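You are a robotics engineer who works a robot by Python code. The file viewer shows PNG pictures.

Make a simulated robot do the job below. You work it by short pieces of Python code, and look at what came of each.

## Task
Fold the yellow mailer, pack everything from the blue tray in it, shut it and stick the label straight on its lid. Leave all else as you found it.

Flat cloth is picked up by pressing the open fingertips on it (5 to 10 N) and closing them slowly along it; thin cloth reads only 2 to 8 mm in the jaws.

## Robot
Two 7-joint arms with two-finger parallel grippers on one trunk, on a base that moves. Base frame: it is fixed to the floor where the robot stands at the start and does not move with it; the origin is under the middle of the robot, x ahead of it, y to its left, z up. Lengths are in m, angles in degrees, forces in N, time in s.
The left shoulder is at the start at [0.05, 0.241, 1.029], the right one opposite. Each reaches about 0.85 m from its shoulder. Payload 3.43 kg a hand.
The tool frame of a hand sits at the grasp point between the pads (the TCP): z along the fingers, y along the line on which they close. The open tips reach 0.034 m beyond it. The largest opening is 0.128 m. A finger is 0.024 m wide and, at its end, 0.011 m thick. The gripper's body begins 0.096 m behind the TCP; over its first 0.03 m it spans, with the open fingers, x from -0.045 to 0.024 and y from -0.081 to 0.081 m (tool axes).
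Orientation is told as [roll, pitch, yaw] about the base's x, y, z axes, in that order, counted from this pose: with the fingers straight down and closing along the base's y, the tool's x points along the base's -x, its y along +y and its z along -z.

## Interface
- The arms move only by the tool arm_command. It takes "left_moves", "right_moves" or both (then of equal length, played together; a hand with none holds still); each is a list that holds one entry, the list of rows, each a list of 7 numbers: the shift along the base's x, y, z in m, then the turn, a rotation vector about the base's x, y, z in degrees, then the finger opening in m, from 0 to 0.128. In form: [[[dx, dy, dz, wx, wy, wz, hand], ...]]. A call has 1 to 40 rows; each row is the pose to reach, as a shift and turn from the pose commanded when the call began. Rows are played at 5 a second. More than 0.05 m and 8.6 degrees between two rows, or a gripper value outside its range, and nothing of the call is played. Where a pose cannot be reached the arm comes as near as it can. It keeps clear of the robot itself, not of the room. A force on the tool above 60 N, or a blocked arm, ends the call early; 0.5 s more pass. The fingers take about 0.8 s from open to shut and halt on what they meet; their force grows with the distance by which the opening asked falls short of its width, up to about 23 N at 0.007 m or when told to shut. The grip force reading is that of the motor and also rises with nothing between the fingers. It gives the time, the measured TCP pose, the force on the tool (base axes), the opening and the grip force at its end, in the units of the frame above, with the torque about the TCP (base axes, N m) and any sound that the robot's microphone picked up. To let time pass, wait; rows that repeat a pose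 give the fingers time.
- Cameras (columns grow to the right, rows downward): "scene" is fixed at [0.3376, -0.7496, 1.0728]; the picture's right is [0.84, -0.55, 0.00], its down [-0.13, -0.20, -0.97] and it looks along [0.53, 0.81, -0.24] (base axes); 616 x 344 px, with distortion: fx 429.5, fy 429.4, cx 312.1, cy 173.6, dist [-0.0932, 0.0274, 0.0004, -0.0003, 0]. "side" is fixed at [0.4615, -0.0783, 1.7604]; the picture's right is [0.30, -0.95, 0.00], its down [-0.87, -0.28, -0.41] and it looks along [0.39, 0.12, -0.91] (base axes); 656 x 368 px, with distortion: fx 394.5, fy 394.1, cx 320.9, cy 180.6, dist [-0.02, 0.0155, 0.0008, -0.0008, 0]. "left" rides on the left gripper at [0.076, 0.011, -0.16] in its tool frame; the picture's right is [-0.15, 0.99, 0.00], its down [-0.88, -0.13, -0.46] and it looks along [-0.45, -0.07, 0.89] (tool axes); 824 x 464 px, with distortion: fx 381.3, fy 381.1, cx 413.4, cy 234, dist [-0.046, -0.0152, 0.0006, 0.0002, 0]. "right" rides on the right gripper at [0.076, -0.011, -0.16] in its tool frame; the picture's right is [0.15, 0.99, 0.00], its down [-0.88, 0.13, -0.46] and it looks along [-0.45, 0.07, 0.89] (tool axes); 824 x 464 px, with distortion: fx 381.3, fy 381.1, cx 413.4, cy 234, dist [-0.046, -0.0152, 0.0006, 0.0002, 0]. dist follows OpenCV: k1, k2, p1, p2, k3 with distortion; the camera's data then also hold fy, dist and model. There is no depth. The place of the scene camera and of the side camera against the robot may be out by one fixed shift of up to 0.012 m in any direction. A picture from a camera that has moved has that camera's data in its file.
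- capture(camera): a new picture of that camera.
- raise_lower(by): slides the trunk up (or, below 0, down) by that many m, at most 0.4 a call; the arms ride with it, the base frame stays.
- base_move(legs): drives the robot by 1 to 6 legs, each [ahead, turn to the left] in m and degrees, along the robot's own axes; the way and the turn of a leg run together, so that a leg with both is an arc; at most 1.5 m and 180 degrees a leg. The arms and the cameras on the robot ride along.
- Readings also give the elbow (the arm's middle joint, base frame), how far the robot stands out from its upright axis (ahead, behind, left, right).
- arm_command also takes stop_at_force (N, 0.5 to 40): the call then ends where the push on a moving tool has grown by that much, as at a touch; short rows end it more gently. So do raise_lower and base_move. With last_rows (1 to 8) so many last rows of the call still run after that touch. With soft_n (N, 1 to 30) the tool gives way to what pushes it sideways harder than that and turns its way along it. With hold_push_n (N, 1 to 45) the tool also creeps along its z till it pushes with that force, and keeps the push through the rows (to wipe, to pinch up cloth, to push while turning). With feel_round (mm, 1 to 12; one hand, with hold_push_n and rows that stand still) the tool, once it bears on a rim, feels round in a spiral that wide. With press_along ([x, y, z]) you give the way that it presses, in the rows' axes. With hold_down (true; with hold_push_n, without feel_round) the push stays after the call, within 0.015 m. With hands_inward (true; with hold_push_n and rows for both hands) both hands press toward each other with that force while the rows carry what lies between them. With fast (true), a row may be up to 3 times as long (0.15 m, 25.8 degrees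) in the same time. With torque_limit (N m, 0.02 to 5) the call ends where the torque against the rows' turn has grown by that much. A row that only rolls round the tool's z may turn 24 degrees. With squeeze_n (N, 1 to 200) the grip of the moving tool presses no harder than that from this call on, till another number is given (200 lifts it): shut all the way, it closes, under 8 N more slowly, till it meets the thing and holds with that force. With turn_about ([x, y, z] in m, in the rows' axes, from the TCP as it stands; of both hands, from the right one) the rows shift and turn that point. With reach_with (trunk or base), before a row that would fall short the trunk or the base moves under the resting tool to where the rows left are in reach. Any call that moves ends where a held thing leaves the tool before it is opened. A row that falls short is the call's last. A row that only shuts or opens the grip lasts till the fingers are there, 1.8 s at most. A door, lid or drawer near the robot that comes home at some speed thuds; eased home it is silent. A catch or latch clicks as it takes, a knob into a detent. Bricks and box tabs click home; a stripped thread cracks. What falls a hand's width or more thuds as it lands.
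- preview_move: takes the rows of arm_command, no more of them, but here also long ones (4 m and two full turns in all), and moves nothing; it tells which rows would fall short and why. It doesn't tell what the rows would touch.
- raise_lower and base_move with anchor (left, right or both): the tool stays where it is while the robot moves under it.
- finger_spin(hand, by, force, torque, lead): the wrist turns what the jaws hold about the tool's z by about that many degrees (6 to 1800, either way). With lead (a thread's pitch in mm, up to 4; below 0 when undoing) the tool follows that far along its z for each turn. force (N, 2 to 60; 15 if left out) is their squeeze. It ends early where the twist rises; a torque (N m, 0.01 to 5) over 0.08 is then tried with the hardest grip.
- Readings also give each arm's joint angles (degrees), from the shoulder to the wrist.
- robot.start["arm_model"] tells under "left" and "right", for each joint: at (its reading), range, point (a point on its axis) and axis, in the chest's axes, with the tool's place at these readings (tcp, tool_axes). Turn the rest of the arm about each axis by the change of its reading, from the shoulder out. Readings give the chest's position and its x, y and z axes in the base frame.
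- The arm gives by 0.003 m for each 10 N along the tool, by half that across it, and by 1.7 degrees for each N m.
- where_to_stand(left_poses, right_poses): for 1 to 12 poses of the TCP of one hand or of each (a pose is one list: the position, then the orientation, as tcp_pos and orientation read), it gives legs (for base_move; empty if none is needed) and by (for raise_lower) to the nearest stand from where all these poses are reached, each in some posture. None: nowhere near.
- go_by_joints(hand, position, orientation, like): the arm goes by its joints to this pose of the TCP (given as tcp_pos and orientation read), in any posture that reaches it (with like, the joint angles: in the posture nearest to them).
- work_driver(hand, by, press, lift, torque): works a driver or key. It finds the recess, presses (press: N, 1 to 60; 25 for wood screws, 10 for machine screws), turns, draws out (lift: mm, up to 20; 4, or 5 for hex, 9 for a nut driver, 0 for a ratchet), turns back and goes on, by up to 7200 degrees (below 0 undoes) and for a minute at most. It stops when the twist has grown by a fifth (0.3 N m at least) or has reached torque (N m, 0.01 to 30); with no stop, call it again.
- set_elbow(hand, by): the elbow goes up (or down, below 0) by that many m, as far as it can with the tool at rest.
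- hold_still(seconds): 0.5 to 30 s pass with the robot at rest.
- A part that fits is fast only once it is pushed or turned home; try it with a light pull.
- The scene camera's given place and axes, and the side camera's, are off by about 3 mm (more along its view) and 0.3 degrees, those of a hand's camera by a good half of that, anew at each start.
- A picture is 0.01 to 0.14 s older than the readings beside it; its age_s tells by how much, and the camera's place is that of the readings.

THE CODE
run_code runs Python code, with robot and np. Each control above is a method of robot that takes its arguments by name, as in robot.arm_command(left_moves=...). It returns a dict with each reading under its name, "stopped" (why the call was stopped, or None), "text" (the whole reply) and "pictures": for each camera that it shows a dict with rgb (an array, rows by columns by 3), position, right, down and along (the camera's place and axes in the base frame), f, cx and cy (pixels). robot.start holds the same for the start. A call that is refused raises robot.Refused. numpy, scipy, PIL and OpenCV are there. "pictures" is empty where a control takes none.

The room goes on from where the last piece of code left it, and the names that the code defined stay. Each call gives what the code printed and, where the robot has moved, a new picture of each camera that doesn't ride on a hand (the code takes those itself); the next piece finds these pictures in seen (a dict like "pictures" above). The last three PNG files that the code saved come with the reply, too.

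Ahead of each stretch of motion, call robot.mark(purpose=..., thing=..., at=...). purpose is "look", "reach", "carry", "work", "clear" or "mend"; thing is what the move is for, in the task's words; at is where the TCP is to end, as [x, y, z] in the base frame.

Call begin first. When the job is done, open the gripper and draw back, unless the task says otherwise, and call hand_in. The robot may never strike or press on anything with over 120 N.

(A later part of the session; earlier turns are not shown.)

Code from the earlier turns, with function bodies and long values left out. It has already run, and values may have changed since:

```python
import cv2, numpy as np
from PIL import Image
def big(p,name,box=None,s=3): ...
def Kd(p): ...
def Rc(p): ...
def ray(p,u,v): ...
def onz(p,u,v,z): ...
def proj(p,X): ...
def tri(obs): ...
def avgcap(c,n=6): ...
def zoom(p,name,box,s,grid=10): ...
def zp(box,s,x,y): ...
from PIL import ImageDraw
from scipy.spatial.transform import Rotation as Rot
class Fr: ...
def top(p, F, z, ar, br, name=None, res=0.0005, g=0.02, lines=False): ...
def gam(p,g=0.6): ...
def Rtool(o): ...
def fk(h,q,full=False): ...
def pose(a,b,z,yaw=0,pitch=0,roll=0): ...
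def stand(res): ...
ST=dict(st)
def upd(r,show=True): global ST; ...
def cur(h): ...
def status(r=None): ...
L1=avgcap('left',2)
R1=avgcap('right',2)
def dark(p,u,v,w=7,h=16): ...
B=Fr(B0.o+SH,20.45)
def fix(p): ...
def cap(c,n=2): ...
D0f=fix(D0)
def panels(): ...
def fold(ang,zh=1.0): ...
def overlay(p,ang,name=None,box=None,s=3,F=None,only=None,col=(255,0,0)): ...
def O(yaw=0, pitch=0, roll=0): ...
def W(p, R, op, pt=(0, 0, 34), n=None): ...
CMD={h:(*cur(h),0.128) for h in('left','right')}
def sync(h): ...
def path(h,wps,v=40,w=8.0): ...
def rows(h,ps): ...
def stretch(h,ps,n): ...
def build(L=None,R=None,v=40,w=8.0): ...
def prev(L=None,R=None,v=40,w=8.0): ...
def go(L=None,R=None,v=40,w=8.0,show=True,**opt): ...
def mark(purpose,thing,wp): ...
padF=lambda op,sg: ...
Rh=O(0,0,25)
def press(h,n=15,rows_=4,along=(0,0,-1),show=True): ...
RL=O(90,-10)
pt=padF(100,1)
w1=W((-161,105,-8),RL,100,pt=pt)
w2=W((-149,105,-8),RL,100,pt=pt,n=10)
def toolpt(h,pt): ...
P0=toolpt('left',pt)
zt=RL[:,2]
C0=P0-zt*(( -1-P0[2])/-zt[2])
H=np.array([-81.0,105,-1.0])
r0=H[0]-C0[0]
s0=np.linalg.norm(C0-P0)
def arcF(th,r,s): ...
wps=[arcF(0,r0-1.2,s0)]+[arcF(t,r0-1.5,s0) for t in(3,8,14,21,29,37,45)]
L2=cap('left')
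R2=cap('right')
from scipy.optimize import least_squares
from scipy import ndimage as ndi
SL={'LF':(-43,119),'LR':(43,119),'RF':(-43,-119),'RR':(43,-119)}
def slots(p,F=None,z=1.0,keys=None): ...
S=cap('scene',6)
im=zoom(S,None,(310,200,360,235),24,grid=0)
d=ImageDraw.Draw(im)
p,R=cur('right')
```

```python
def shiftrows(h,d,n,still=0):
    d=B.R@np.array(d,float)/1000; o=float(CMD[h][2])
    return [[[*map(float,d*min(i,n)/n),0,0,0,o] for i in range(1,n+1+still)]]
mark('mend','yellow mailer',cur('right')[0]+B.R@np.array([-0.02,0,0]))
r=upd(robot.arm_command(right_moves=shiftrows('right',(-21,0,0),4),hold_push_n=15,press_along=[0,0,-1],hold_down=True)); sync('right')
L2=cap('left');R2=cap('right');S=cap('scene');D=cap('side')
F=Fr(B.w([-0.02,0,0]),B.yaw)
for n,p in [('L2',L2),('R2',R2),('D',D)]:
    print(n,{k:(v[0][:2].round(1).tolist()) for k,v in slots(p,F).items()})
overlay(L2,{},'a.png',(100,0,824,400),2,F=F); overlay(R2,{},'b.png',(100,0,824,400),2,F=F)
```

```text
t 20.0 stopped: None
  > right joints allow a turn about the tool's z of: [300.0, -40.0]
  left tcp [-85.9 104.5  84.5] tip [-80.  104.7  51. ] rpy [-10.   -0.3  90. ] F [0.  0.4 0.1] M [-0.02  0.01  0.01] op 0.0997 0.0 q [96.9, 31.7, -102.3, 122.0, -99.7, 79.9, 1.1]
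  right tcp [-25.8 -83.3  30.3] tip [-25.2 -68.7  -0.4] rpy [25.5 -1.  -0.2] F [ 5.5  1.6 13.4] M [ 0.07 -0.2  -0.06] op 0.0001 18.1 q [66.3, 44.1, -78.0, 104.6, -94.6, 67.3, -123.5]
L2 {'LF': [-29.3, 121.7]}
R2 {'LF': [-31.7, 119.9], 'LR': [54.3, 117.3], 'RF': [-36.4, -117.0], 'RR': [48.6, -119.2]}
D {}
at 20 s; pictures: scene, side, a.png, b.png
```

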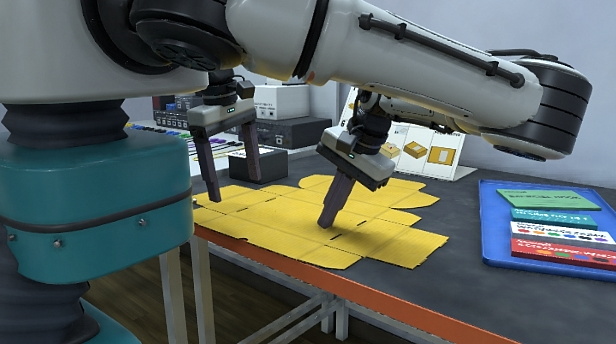

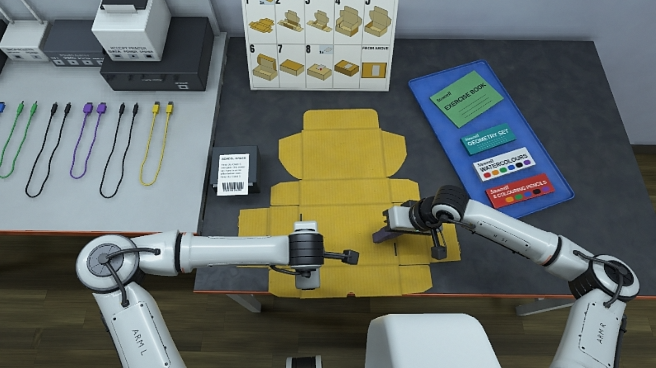

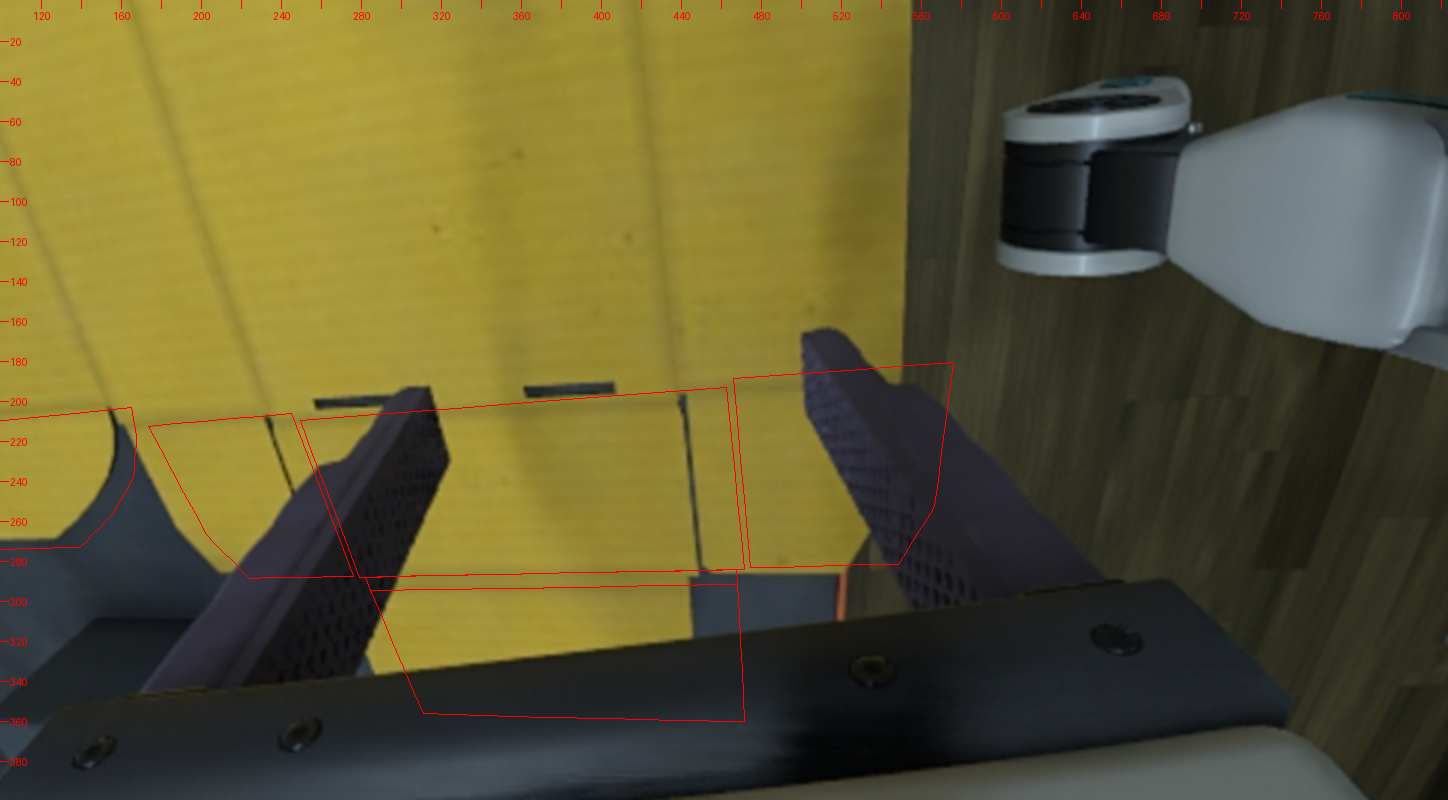

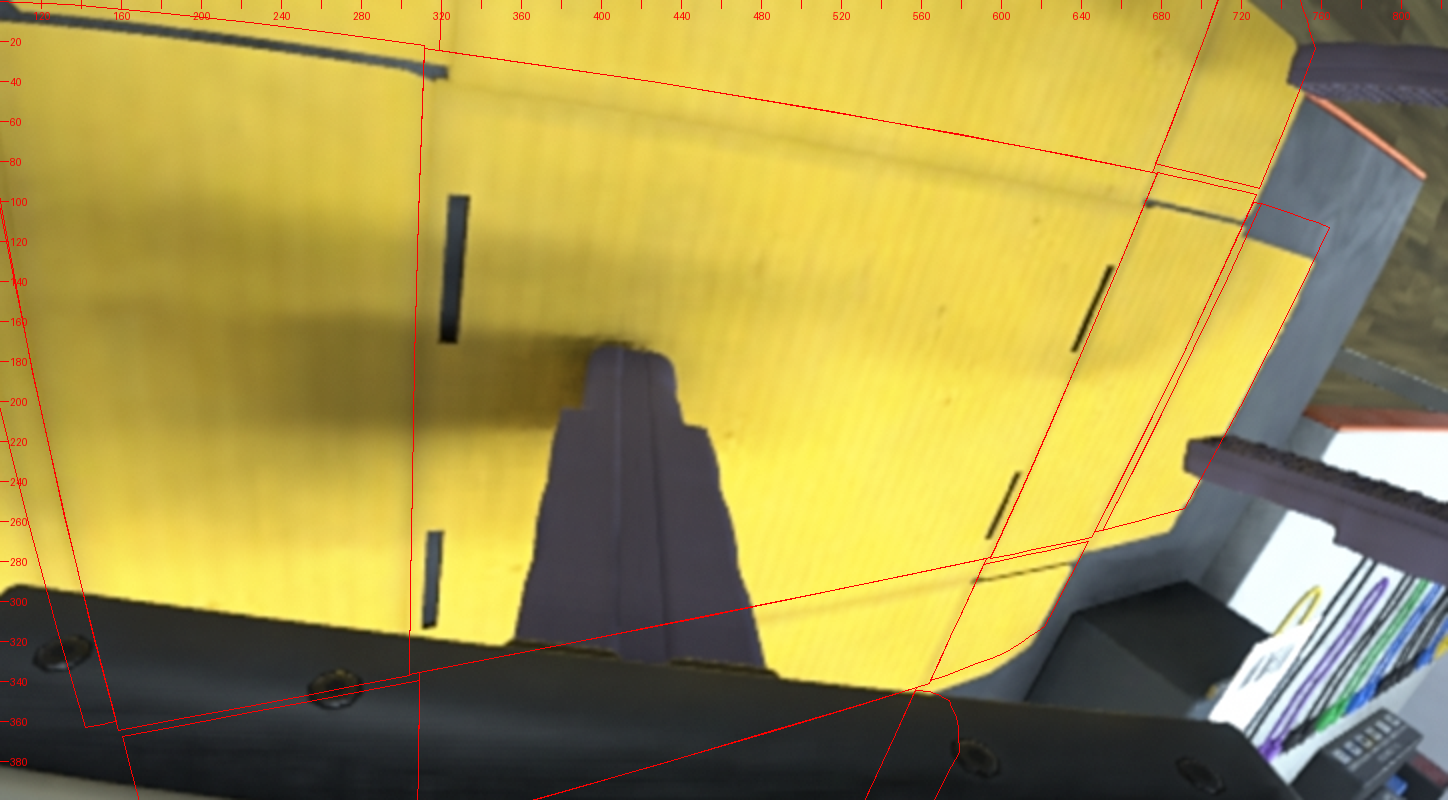

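```python
def fitpose(ps,F=None,z=1.0):
    F=F or B; A=[];Q=[]
    for p in ps:
        for k,v in slots(p,F,z).items(): A.append((np.sign(SL[k][0])*42.7,np.sign(SL[k][1])*118.7)); Q.append(v[0][:2])
    A=np.array(A);Q=np.array(Q)
    f=lambda x:(A@np.array([[np.cos(x[2]),np.sin(x[2])],[-np.sin(x[2]),np.cos(x[2])]])+x[:2]-Q).ravel()
    s=least_squares(f,[0,0,0]); print('fit',s.x[:2].round(1),np.degrees(s.x[2]).round(2),'n',len(A),'rms',np.sqrt(np.mean(s.fun**2)).round(2))
    return Fr(F.w([s.x[0]/1000,s.x[1]/1000,0]),F.yaw+np.degrees(s.x[2]))
BT=B   # table frame stays
B=fitpose([R2,L2],F)
RL=O(90,-20); pt=padF(100,1); zt=RL[:,2]
H=np.array([-81.5,100,-0.5])
def arcF(th,r,s,n=1):
    t=np.radians(th); E=H+r*np.array([-np.cos(t),0,np.sin(t)]); return W(E+zt*s,RL,100,pt=pt,n=n)
a0=W((-168,100,25),RL,100,pt=pt); a1=arcF(0,81,17,n=2)
wps=[arcF(0,73,17),arcF(4,71.5,17),arcF(10,71,17),arcF(18,71,17),arcF(26,71,17),arcF(35,71,17)]
prev(L=[a0,a1]+wps)
```

```text
fit [9.  0.6] -1.47 n 5 rms 0.77
10 rows: every row is in reach
at 20 s; pictures: scene, side
```

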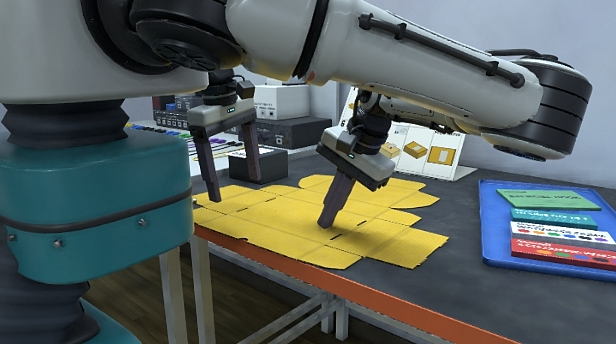

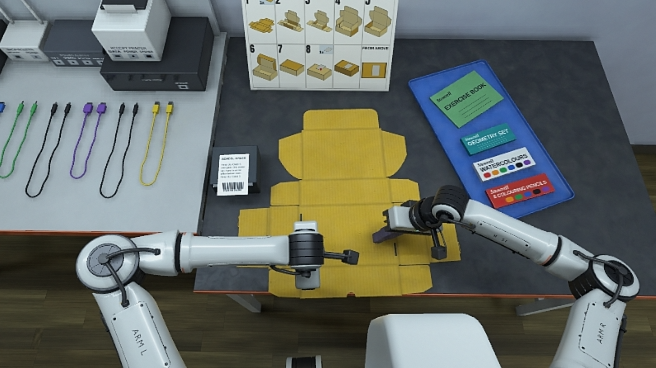

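```python
mark('work','yellow mailer',cur('right')[0])
press('right',22,3,show=False)
mark('work','yellow mailer front wall',wps[-1])
r=go(L=[a0,a1]+wps+[wps[-1]]*2)
L2=cap('left');R2=cap('right');S=cap('scene')
overlay(L2,{'front':35},'a.png',(100,0,824,400),2); overlay(S,{'front':35},'b.png',(170,130,470,290),5)
```

```text
t 23.3 stopped: None
  > left joints allow a turn about the tool's z of: [210.0, -180.0]
  left tcp [-100.3  100.5   71.3] tip [-88.9 100.6  39.3] rpy [-19.6  -0.2  89.8] F [-5.7  2.6 -1.8] M [ 0.03  0.13 -0.09] op 0.1014 2.3 q [96.4, 30.4, -106.9, 132.7, -114.5, 80.8, 14.1]
  right tcp [-12.  -83.2  29.4] tip [-11.6 -68.5  -1.3] rpy [25.6 -1.2  0.9] F [ 5.6 -1.4 22. ] M [ 0.06 -0.17 -0.12] op 0.0001 18.1 q [66.3, 44.1, -77.9, 104.6, -94.7, 67.2, -123.4]
at 23 s; pictures: scene, side, a.png, b.png
```

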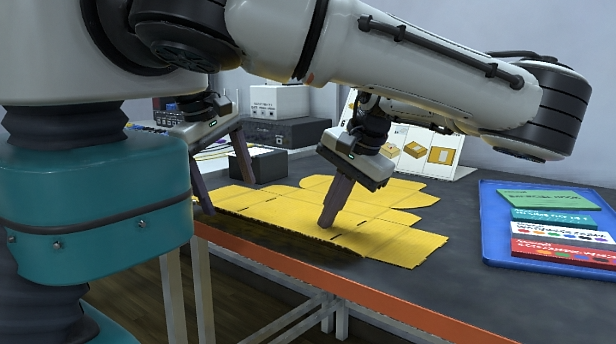

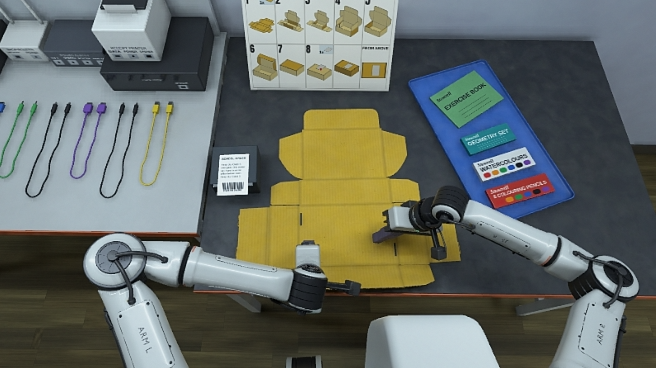

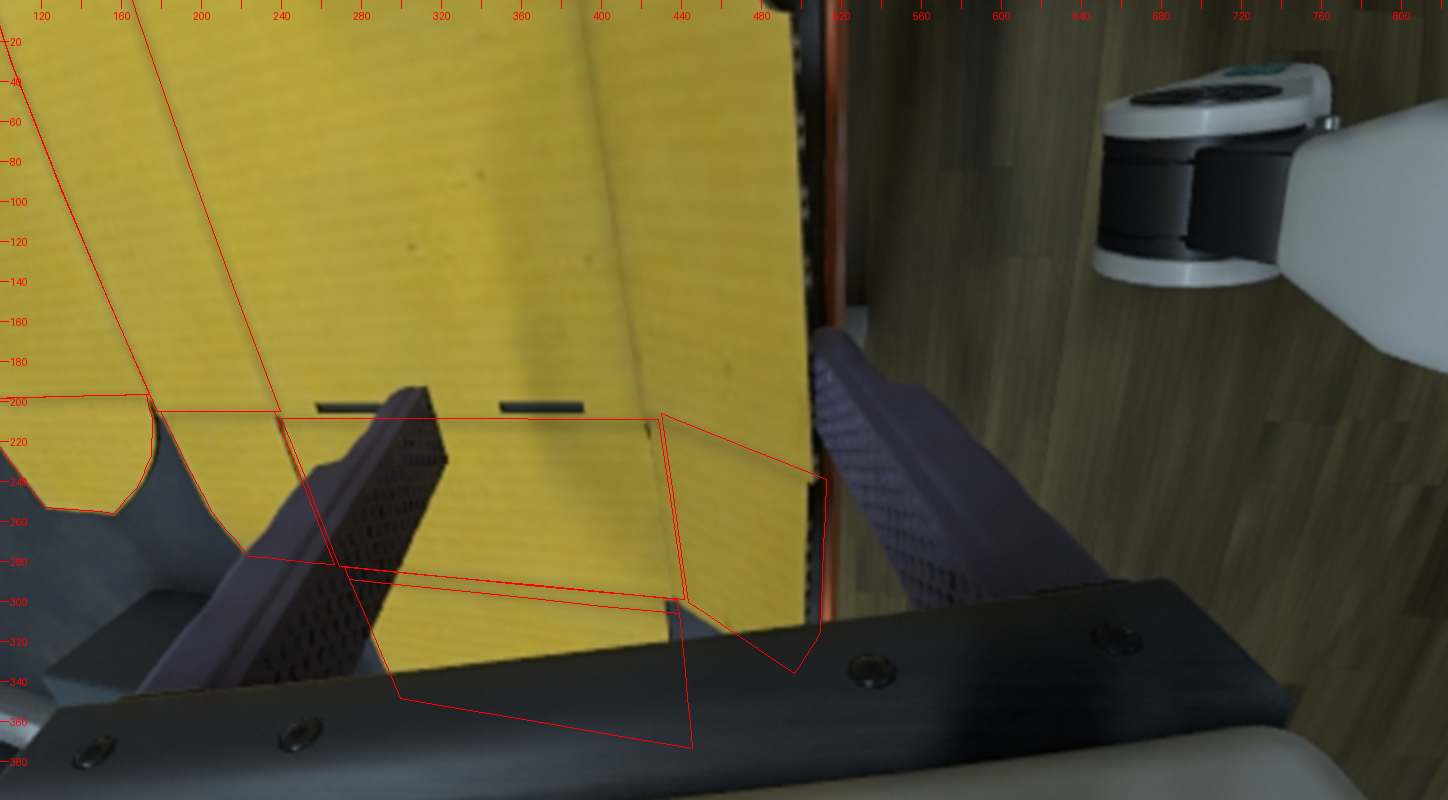

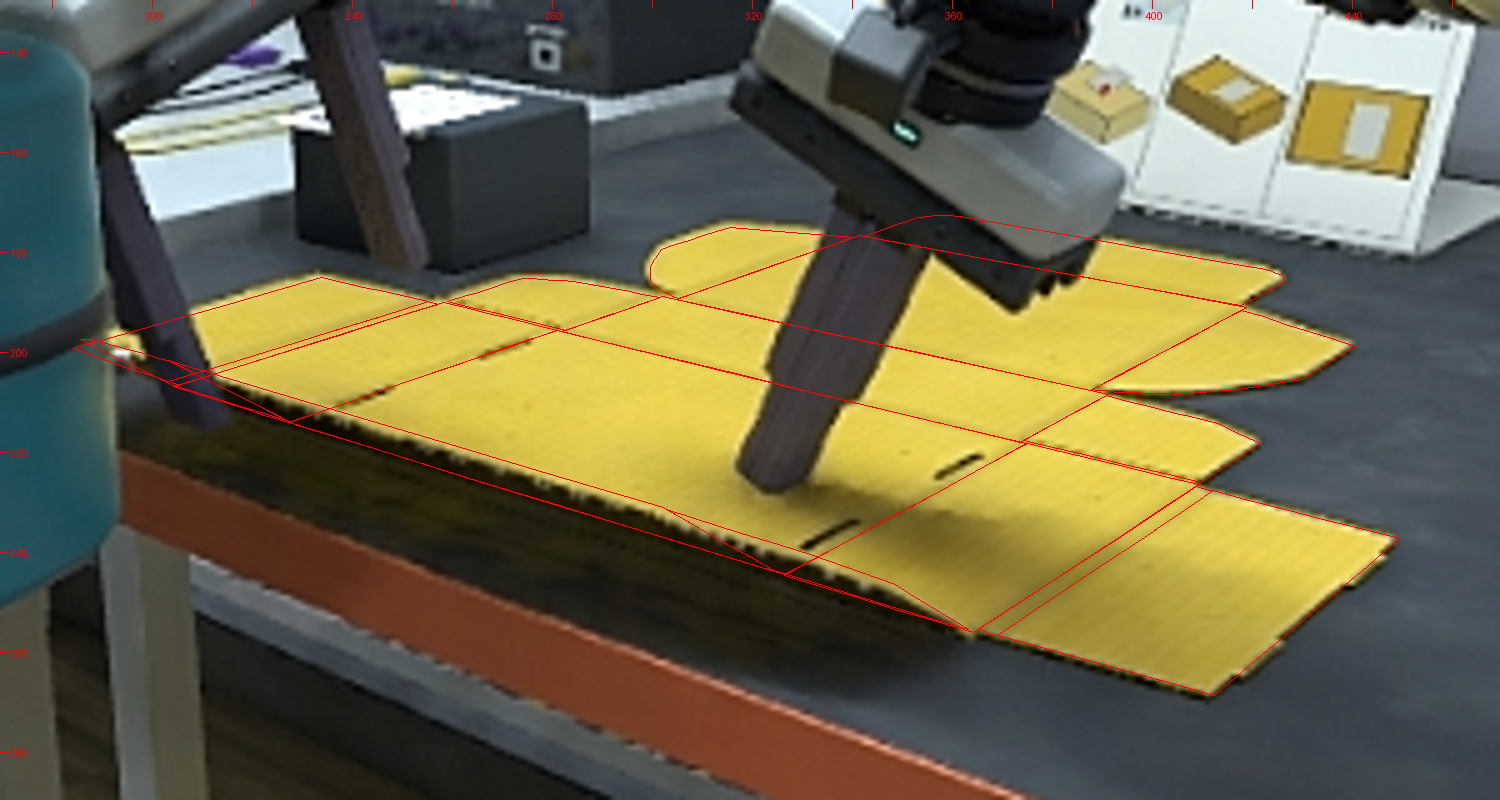

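```python
def tipF(th,r,R_,op,n=1):
    t=np.radians(th); E=H+r*np.array([-np.cos(t),0,np.sin(t)])+1.5*np.array([-np.sin(t),0,-np.cos(t)])
    return W(E,R_,op,pt=padF(op,1),n=n)
wps=[arcF(45,71.5,17),arcF(55,72,18),tipF(66,55,O(90,-15),100),tipF(78,55,O(90,-10),100),tipF(90,55,O(90,-5),100),tipF(102,55,O(90,0),100),tipF(114,55,O(90,0),100)]
mark('work','yellow mailer front wall',wps[-1])
r=go(L=wps+[wps[-1]]*2)
L2=cap('left');R2=cap('right');S=cap('scene')
overlay(L2,{'front':110},'a.png',(100,0,824,400),2); overlay(S,{'front':110},'b.png',(170,130,470,290),5)
```

```text
t 25.2 stopped: None
  > left joints allow a turn about the tool's z of: [150.0, -190.0]
  left tcp [-11.5 101.2  85.7] tip [-11.6 101.3  51.7] rpy [ 0.2 -0.1 89.7] F [-2.7  1.   3.7] M [-0.01  0.24 -0.07] op 0.1005 1.2 q [95.3, 26.5, -100.8, 97.5, -86.0, 81.3, -21.8]
  right tcp [-12.3 -82.5  29.8] tip [-12.  -67.7  -0.8] rpy [25.8 -1.2  1. ] F [ 5.  -1.2 21.5] M [ 0.1  -0.15 -0.14] op 0.0001 18.0 q [66.0, 44.0, -78.0, 104.3, -94.7, 66.9, -123.7]
at 25 s; pictures: scene, side, a.png, b.png
```

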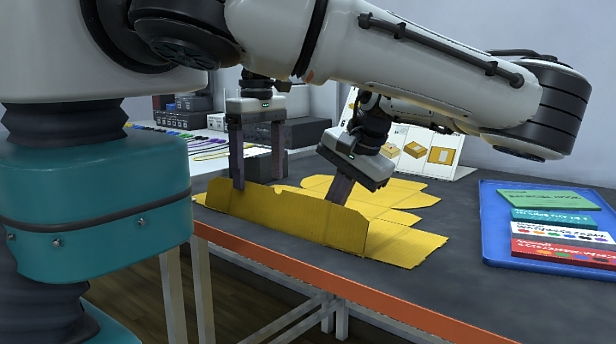

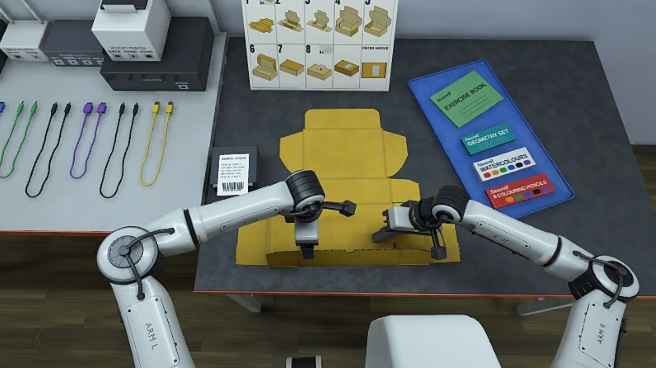

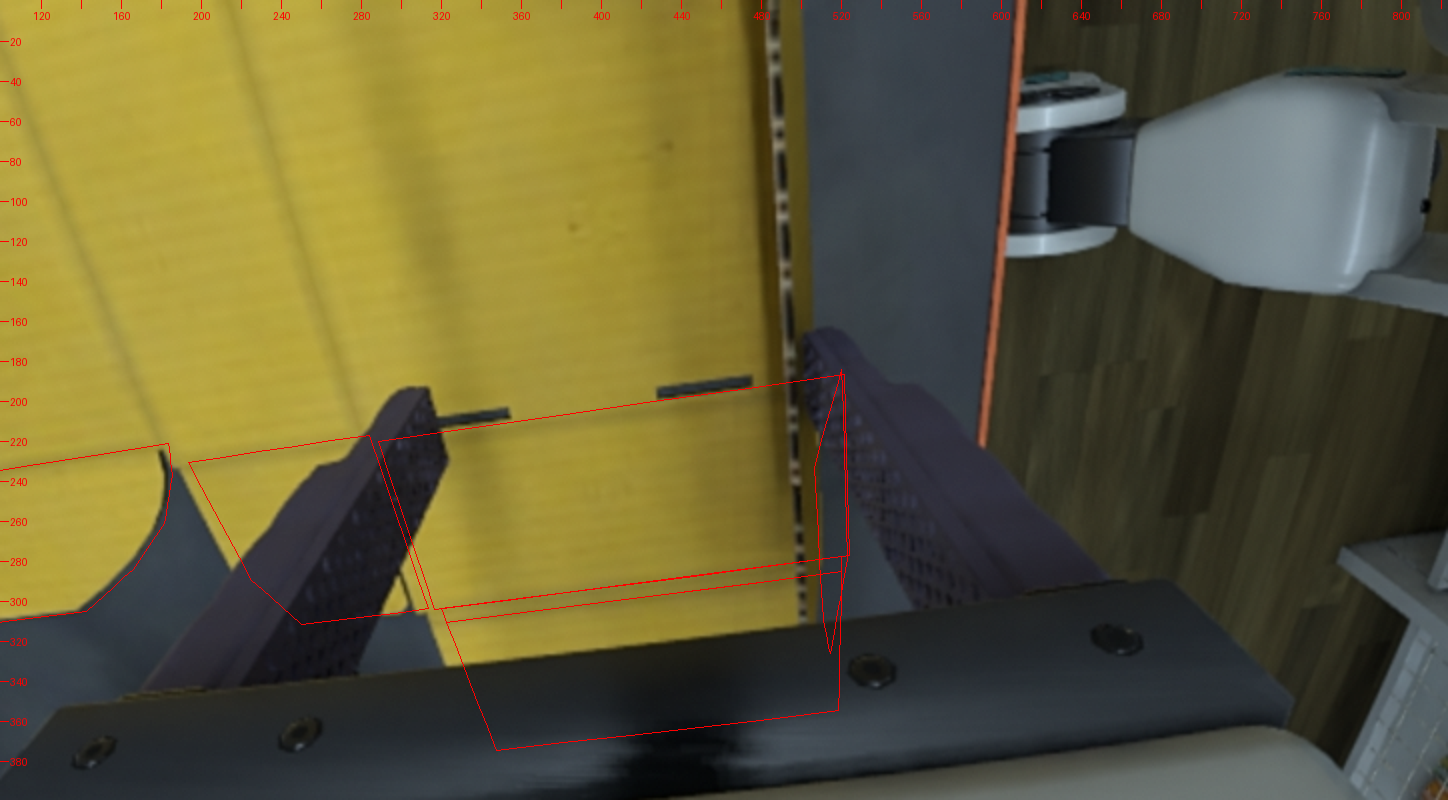

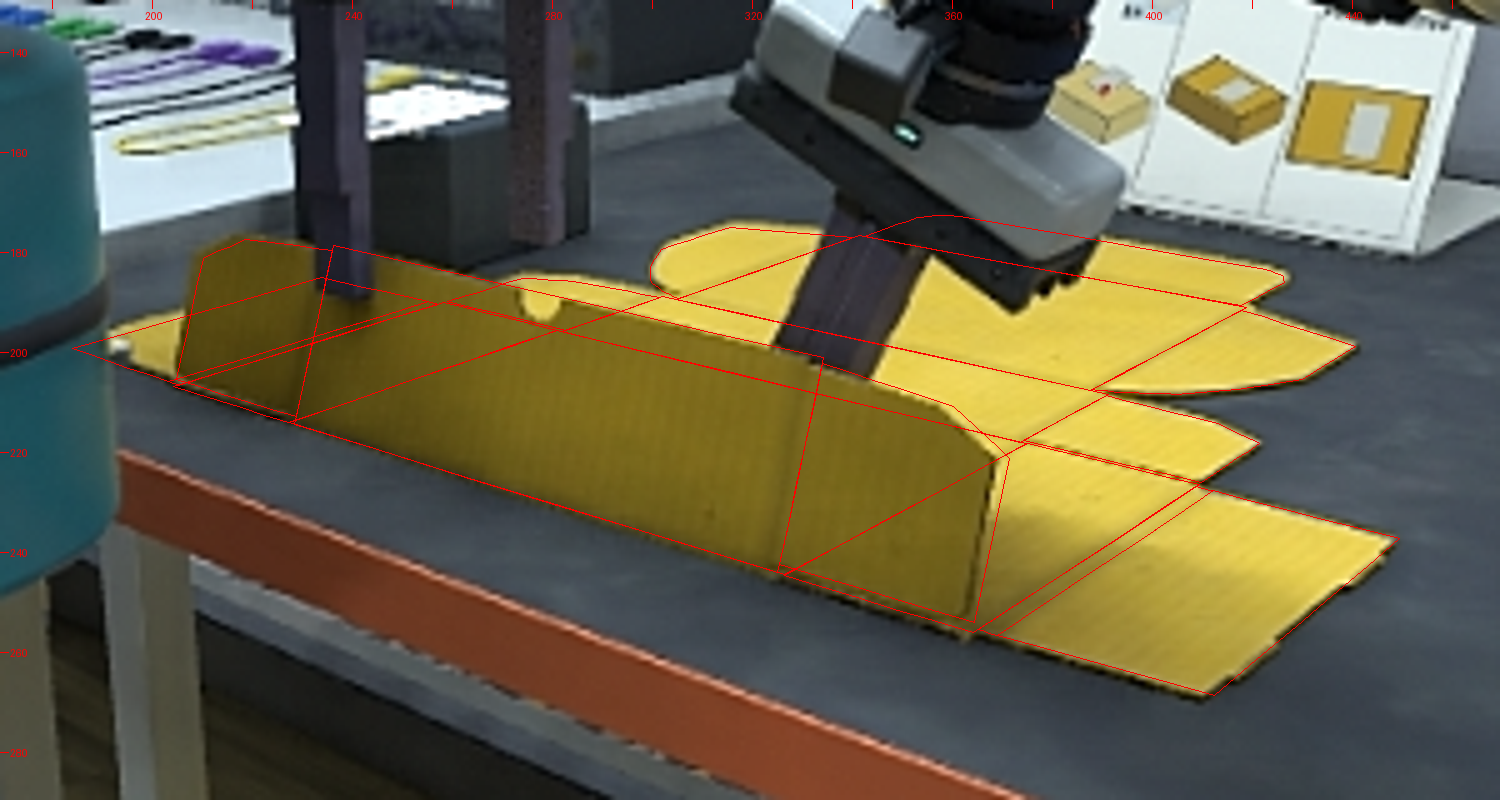

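```python
wps=[tipF(98,55,O(90,0),100),tipF(82,56,O(90,0),100),W((-112,100,54),O(90,0),100,pt=padF(100,1),n=1)]
mark('clear','yellow mailer front wall',wps[-1])
r=go(L=wps)
L2=cap('left');R2=cap('right');S=cap('scene')
def multi(p,angs,name,box,s,only=None):
    im=None; cols=[(255,0,0),(0,255,0),(0,120,255),(255,0,255)]
    im=zoom(p,None,box,s,grid=20); d=ImageDraw.Draw(im)
    for ang,col in zip(angs,cols):
        for k,poly in fold(ang)[0].items():
            if only is not None and k not in only: continue
            pts=np.vstack([np.linspace(poly[i],poly[(i+1)%len(poly)],6) for i in range(len(poly))])
            uv=proj(p,B.w(pts/1000))
            for i in range(len(uv)-1):
                if (uv[i:i+2]>-5000).all(): d.line([((u-box[0]+.5)*s,(v-box[1]+.5)*s) for u,v in uv[i:i+2]],fill=col,width=1)
    im.save(name)
multi(L2,[{'front':70},{'front':80},{'front':90}],'a.png',(200,0,724,400),2.5,['front','efL']); multi(S,[{'front':70},{'front':80},{'front':90}],'b.png',(170,160,400,270),6,['front','efL','efR'])
```

```text
t 26.7 stopped: None
  > left joints allow a turn about the tool's z of: [160.0, -180.0]
  left tcp [-61.6  98.3  88.5] tip [-61.6  98.3  54.5] rpy [ 0.  -0.1 89.6] F [-1.4 -0.1  0.6] M [ 0.01  0.1  -0.03] op 0.1003 0.4 q [96.3, 29.7, -100.6, 109.8, -87.3, 81.3, -12.6]
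  right tcp [-12.3 -82.5  29.8] tip [-12.1 -67.7  -0.8] rpy [25.7 -1.   1.1] F [ 4.9 -0.1 20.9] M [ 0.11 -0.2   0.01] op 0.0001 17.6 q [66.0, 44.0, -78.0, 104.3, -94.6, 67.0, -123.8]
at 27 s; pictures: scene, side, a.png, b.png
```

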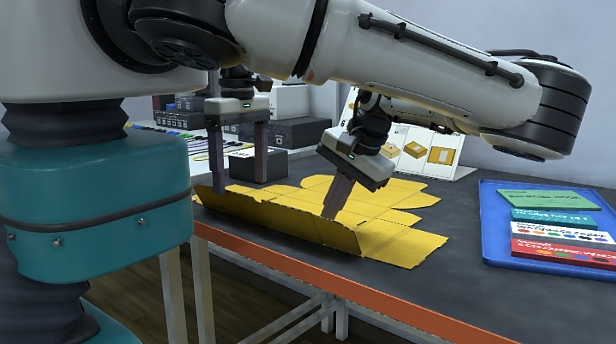

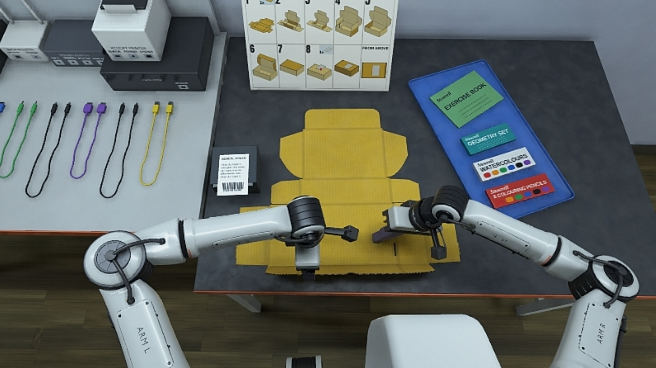

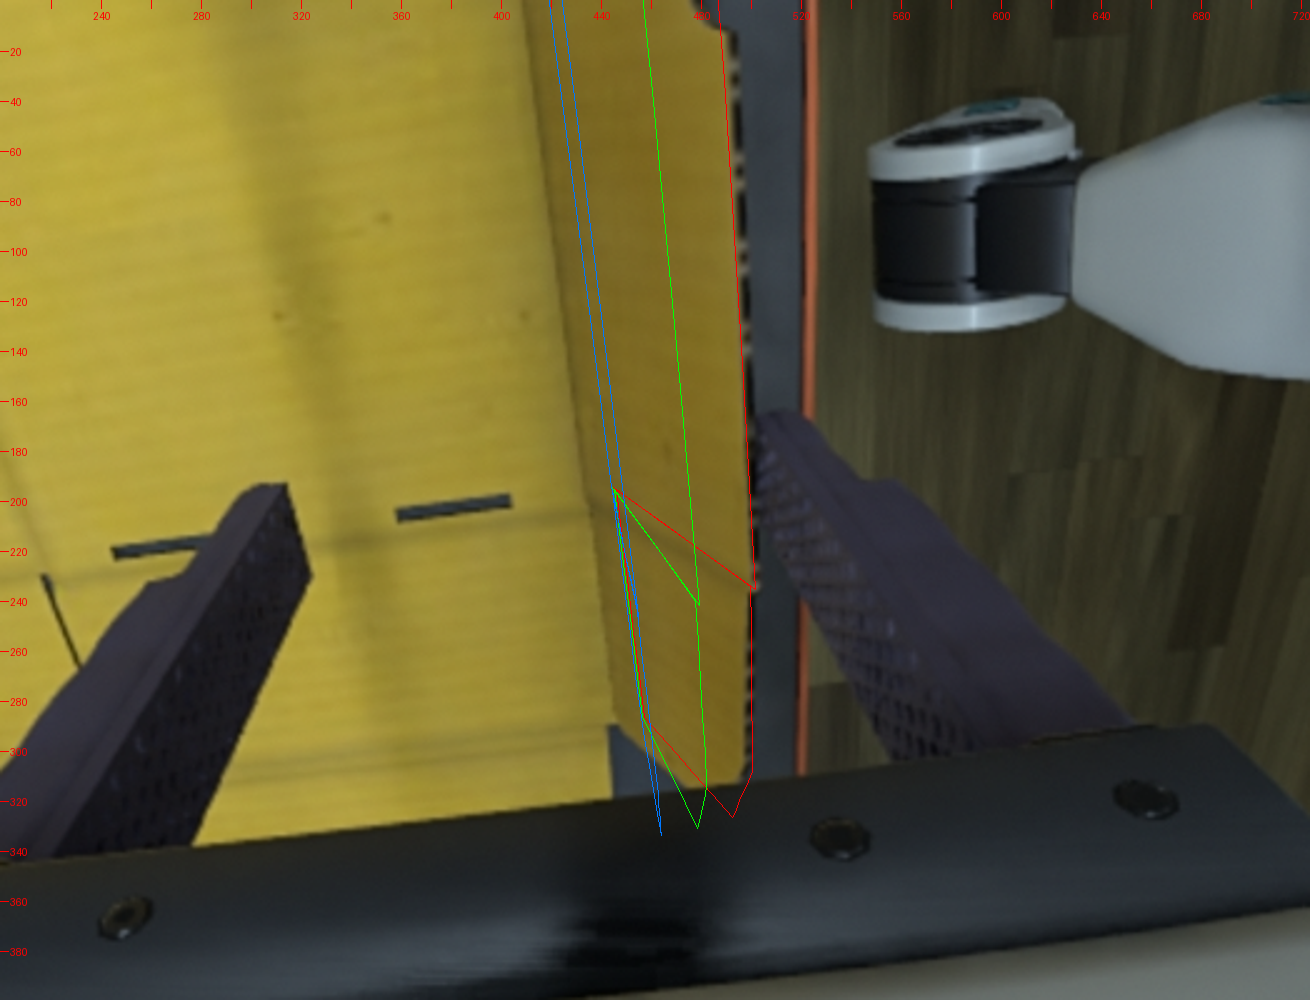

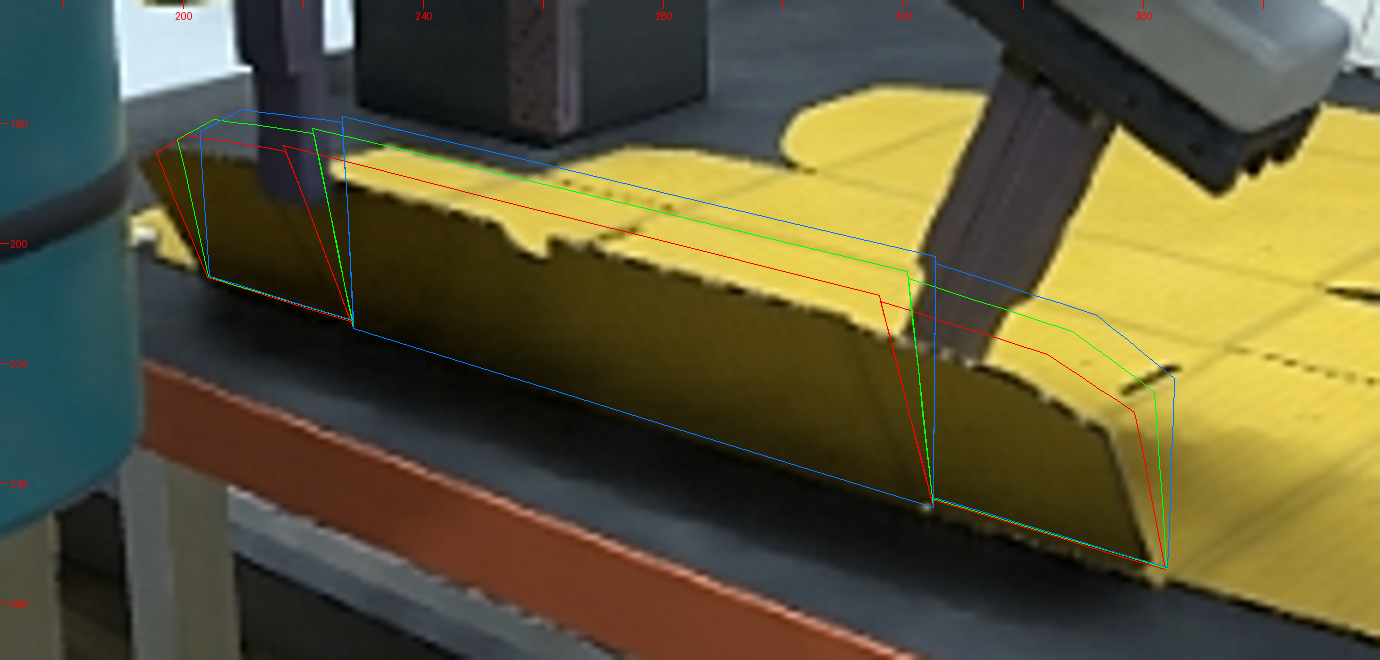

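```python
import datetime; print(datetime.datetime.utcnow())
sync('right')
Rh=O(0,-18,25)
pR=toolpt('right',(0,0,34))
lrel=W((-143,100,36),O(90,0),100,pt=padF(100,1),n=2)
Rnow=B.R.T@CMD['right'][1]
wr=[dict(p=CMD['right'][0],R=CMD['right'][1],op=0,n=1),W(pR+[2,0,12],Rnow,0,n=1),W((50,-65,14),Rh,0,n=3),W((50,-65,9),Rh,0,n=1)]
mark('work','yellow mailer',wr[-1])
r=go(L=[lrel,dict(lrel,n=4)],R=wr)
r=press('right',22,4)
L2=cap('left');R2=cap('right');S=cap('scene')
B=fitpose([R2,L2])
multi(S,[{'front':40},{'front':50},{'front':60}],'b.png',(170,160,400,270),6,['front','efL','efR'])
overlay(R2,{'front':50},'a.png',(100,0,824,400),2)
```

```text
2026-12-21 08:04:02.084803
t 28.2 stopped: None
  > left joints allow a turn about the tool's z of: [160.0, -180.0]
  > right joints allow a turn about the tool's z of: [330.0, -70.0]
  left tcp [-92.6  97.6  69.4] tip [-92.6  97.7  35.4] rpy [ 0.  -0.2 89.6] F [ 0.4  0.6 -0.1] M [0.03 0.01 0.  ] op 0.1002 0.0 q [96.2, 30.2, -103.3, 116.1, -89.6, 78.7, -6.8]
  right tcp [ 34.4 -81.2  30.9] tip [ 44.2 -67.8   1.2] rpy [ 25.4 -15.1  -7.5] F [-3.5 -2.7 11.7] M [-0.02  0.16  0.05] op 0.0001 17.4 q [65.8, 43.8, -79.2, 108.2, -114.3, 60.7, -109.9]
t 29.2 stopped: None
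  > right joints allow a turn about the tool's z of: [330.0, -70.0]
  left tcp [-94.4  98.1  69. ] tip [-94.3  98.2  35. ] rpy [-0.1 -0.2 89.6] F [ 0.1 -0.8 -0.2] M [0.   0.   0.02] op 0.1002 0.0 q [96.1, 30.4, -103.4, 116.2, -89.7, 78.6, -6.8]
  right tcp [ 34.2 -80.5  30.5] tip [ 44.2 -66.9   1. ] rpy [ 25.7 -15.4  -7.5] F [-5.7 -4.6 23.4] M [-0.04  0.26  0.06] op 0.0001 18.2 q [65.4, 44.0, -79.1, 108.2, -114.5, 60.1, -110.1]
Traceback (most recent call last):
  File "code21", line 13, in <module>
    B=fitpose([R2,L2])
  File "code17", line 8, in fitpose
    s=least_squares(f,[0,0,0]); print('fit',s.x[:2].round(1),np.degrees(s.x[2]).round(2),'n',len(A),'rms',np.sqrt(np.mean(s.fun**2)).round(2))
  File "code17", line 7, in <lambda>
    f=lambda x:(A@np.array([[np.cos(x[2]),np.sin(x[2])],[-np.sin(x[2]),np.cos(x[2])]])+x[:2]-Q).ravel()
                ~^~~~~~~~~~~~~~~~~~~~~~~~~~~~~~~~~~~~~~~~~~~~~~~~~~~~~~~~~~~~~~~~~~~~~
ValueError: matmul: Input operand 1 has a mismatch in its core dimension 0, with gufunc signature (n?,k),(k,m?)->(n?,m?) (size 2 is different from 0)
at 29 s; pictures: scene, side
```

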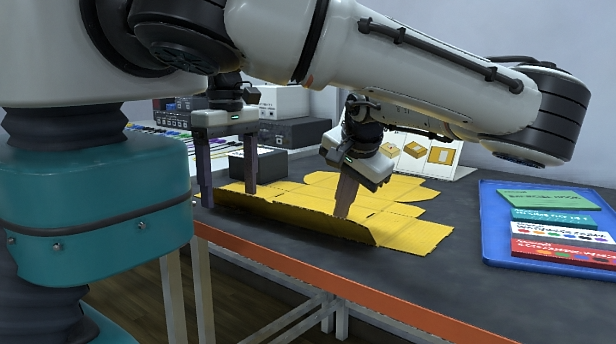

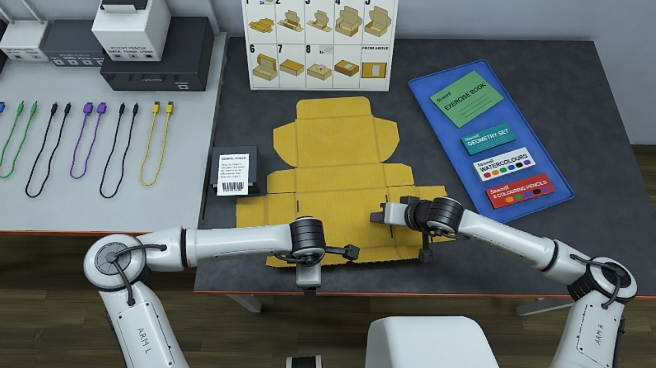

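```python
D=cap('side',4)
top(D,B,0.001,(-0.2,0.45),(-0.35,0.38),'a.png')
Image.fromarray(np.vstack([L2['rgb'],R2['rgb']])).save('b.png')
```

```text
at 29 s; pictures: a.png, b.png
```

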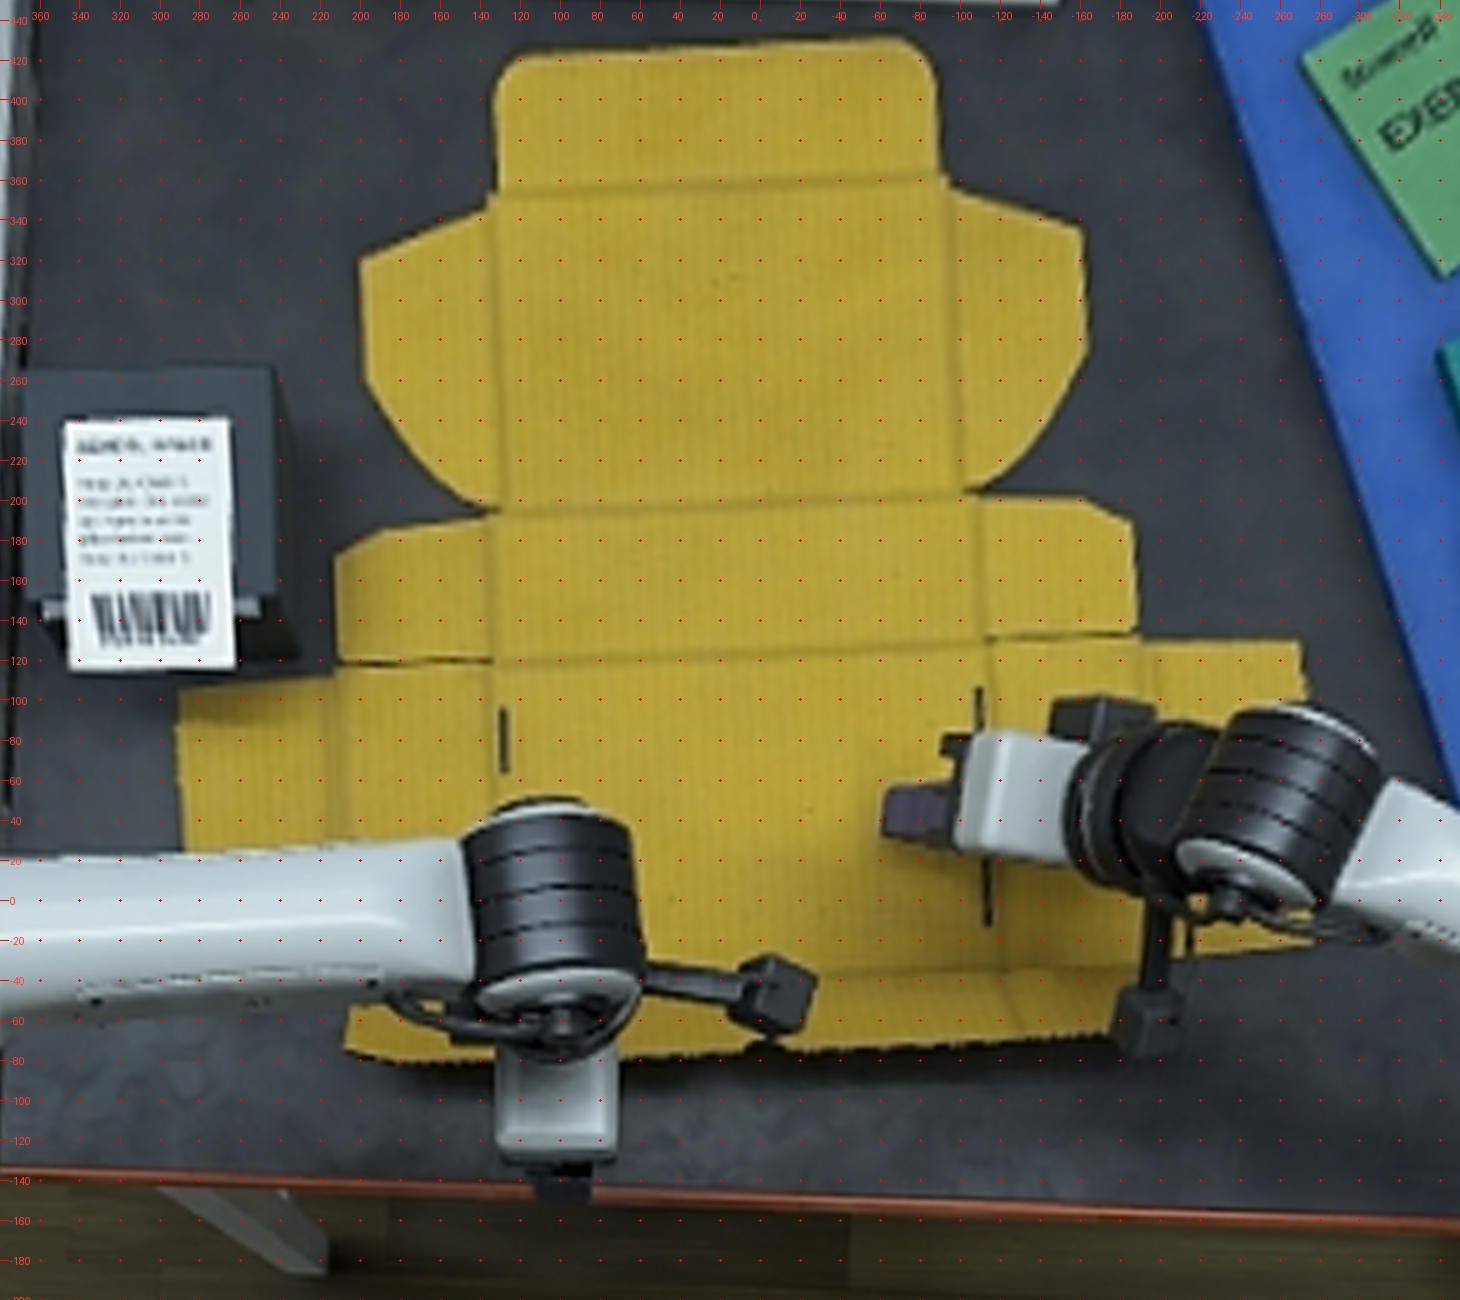

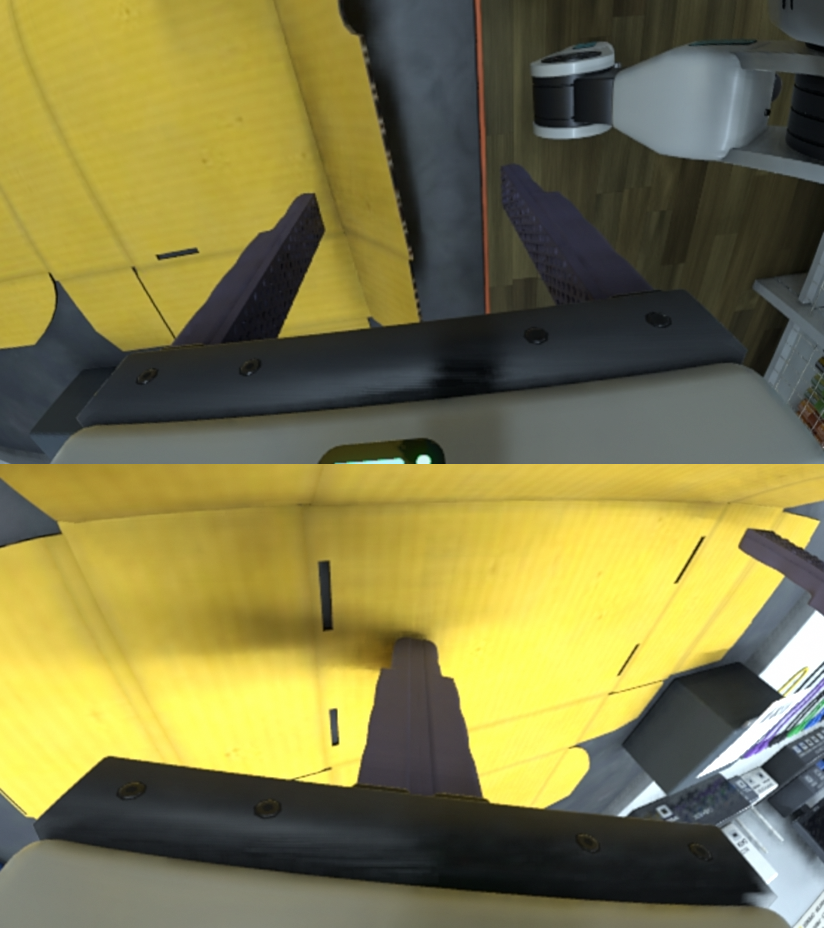

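```python
B=fitpose([R2,L2,D],Fr(B.w([0.042,0.008,0]),B.yaw+2.4))
print(BT.l(B.o)*1000,B.yaw-BT.yaw)
multi(S,[{'front':40},{'front':50},{'front':60}],'b.png',(170,160,400,270),6,['front','efL','efR'])
def sync(h,c=0.0008):
    p,R=cur(h); F=np.array(ST[h+'_contact_force'])
    CMD[h]=(p-(c*F if np.linalg.norm(F)>2.0 else 0),R,CMD[h][2])
def chk():
    for h in('left','right'):
        p,R=cur(h)
        if np.linalg.norm(ST[h+'_contact_force'])<1.6 and (np.linalg.norm(p-CMD[h][0])>0.0025 or np.degrees(Rot.from_matrix(R@CMD[h][1].T).magnitude())>0.7):
            print('  resync',h,((p-CMD[h][0])@B.R*1000).round(1),np.degrees(Rot.from_matrix(R@CMD[h][1].T).magnitude()).round(2)); CMD[h]=(p,R,CMD[h][2])
_go=go
def go(*a,**k):
    r=_go(*a,**k); chk(); return r
mark('mend','yellow mailer',cur('right')[0]+B.R@np.array([-0.045,-0.008,0]))
r=upd(robot.arm_command(right_moves=shiftrows('right',(-50,-10,0),5),hold_push_n=12,press_along=[0,0,-1],hold_down=True)); sync('right')
R2=cap('right');L2=cap('left')
B=fitpose([R2,L2],Fr(B.w([-0.043,-0.008,0]),B.yaw))
print(BT.l(B.o)*1000,B.yaw-BT.yaw)
```

```text
fit [-2.3 -1.4] 0.11 n 7 rms 2.47
[28.96644241  6.03223832  0.        ] 1.0403741798314528
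t 30.7 stopped: None
  > right joints allow a turn about the tool's z of: [320.0, -110.0]
  left tcp [-128.7   97.7   68.3] tip [-128.7   97.8   34.3] rpy [ 0.  -0.1 87.1] F [-0.2  0.6  0. ] M [-0.04  0.01 -0.01] op 0.1002 0.2 q [96.2, 30.4, -103.3, 116.2, -89.6, 78.7, -6.8]
  right tcp [-54.8 -96.2  30. ] tip [-43.5 -83.2   0.7] rpy [ 26.  -16.7 -10.4] F [ 3.6  0.6 12.7] M [ 0.08 -0.19 -0.03] op 0.0001 18.2 q [62.8, 50.1, -79.6, 119.8, -120.7, 60.4, -103.1]
fit [6.5 0. ] -1.76 n 4 rms 1.74
[-7.41048819 -2.58969859  0.        ] -0.7157410697672866
at 31 s; pictures: scene, side, b.png
```

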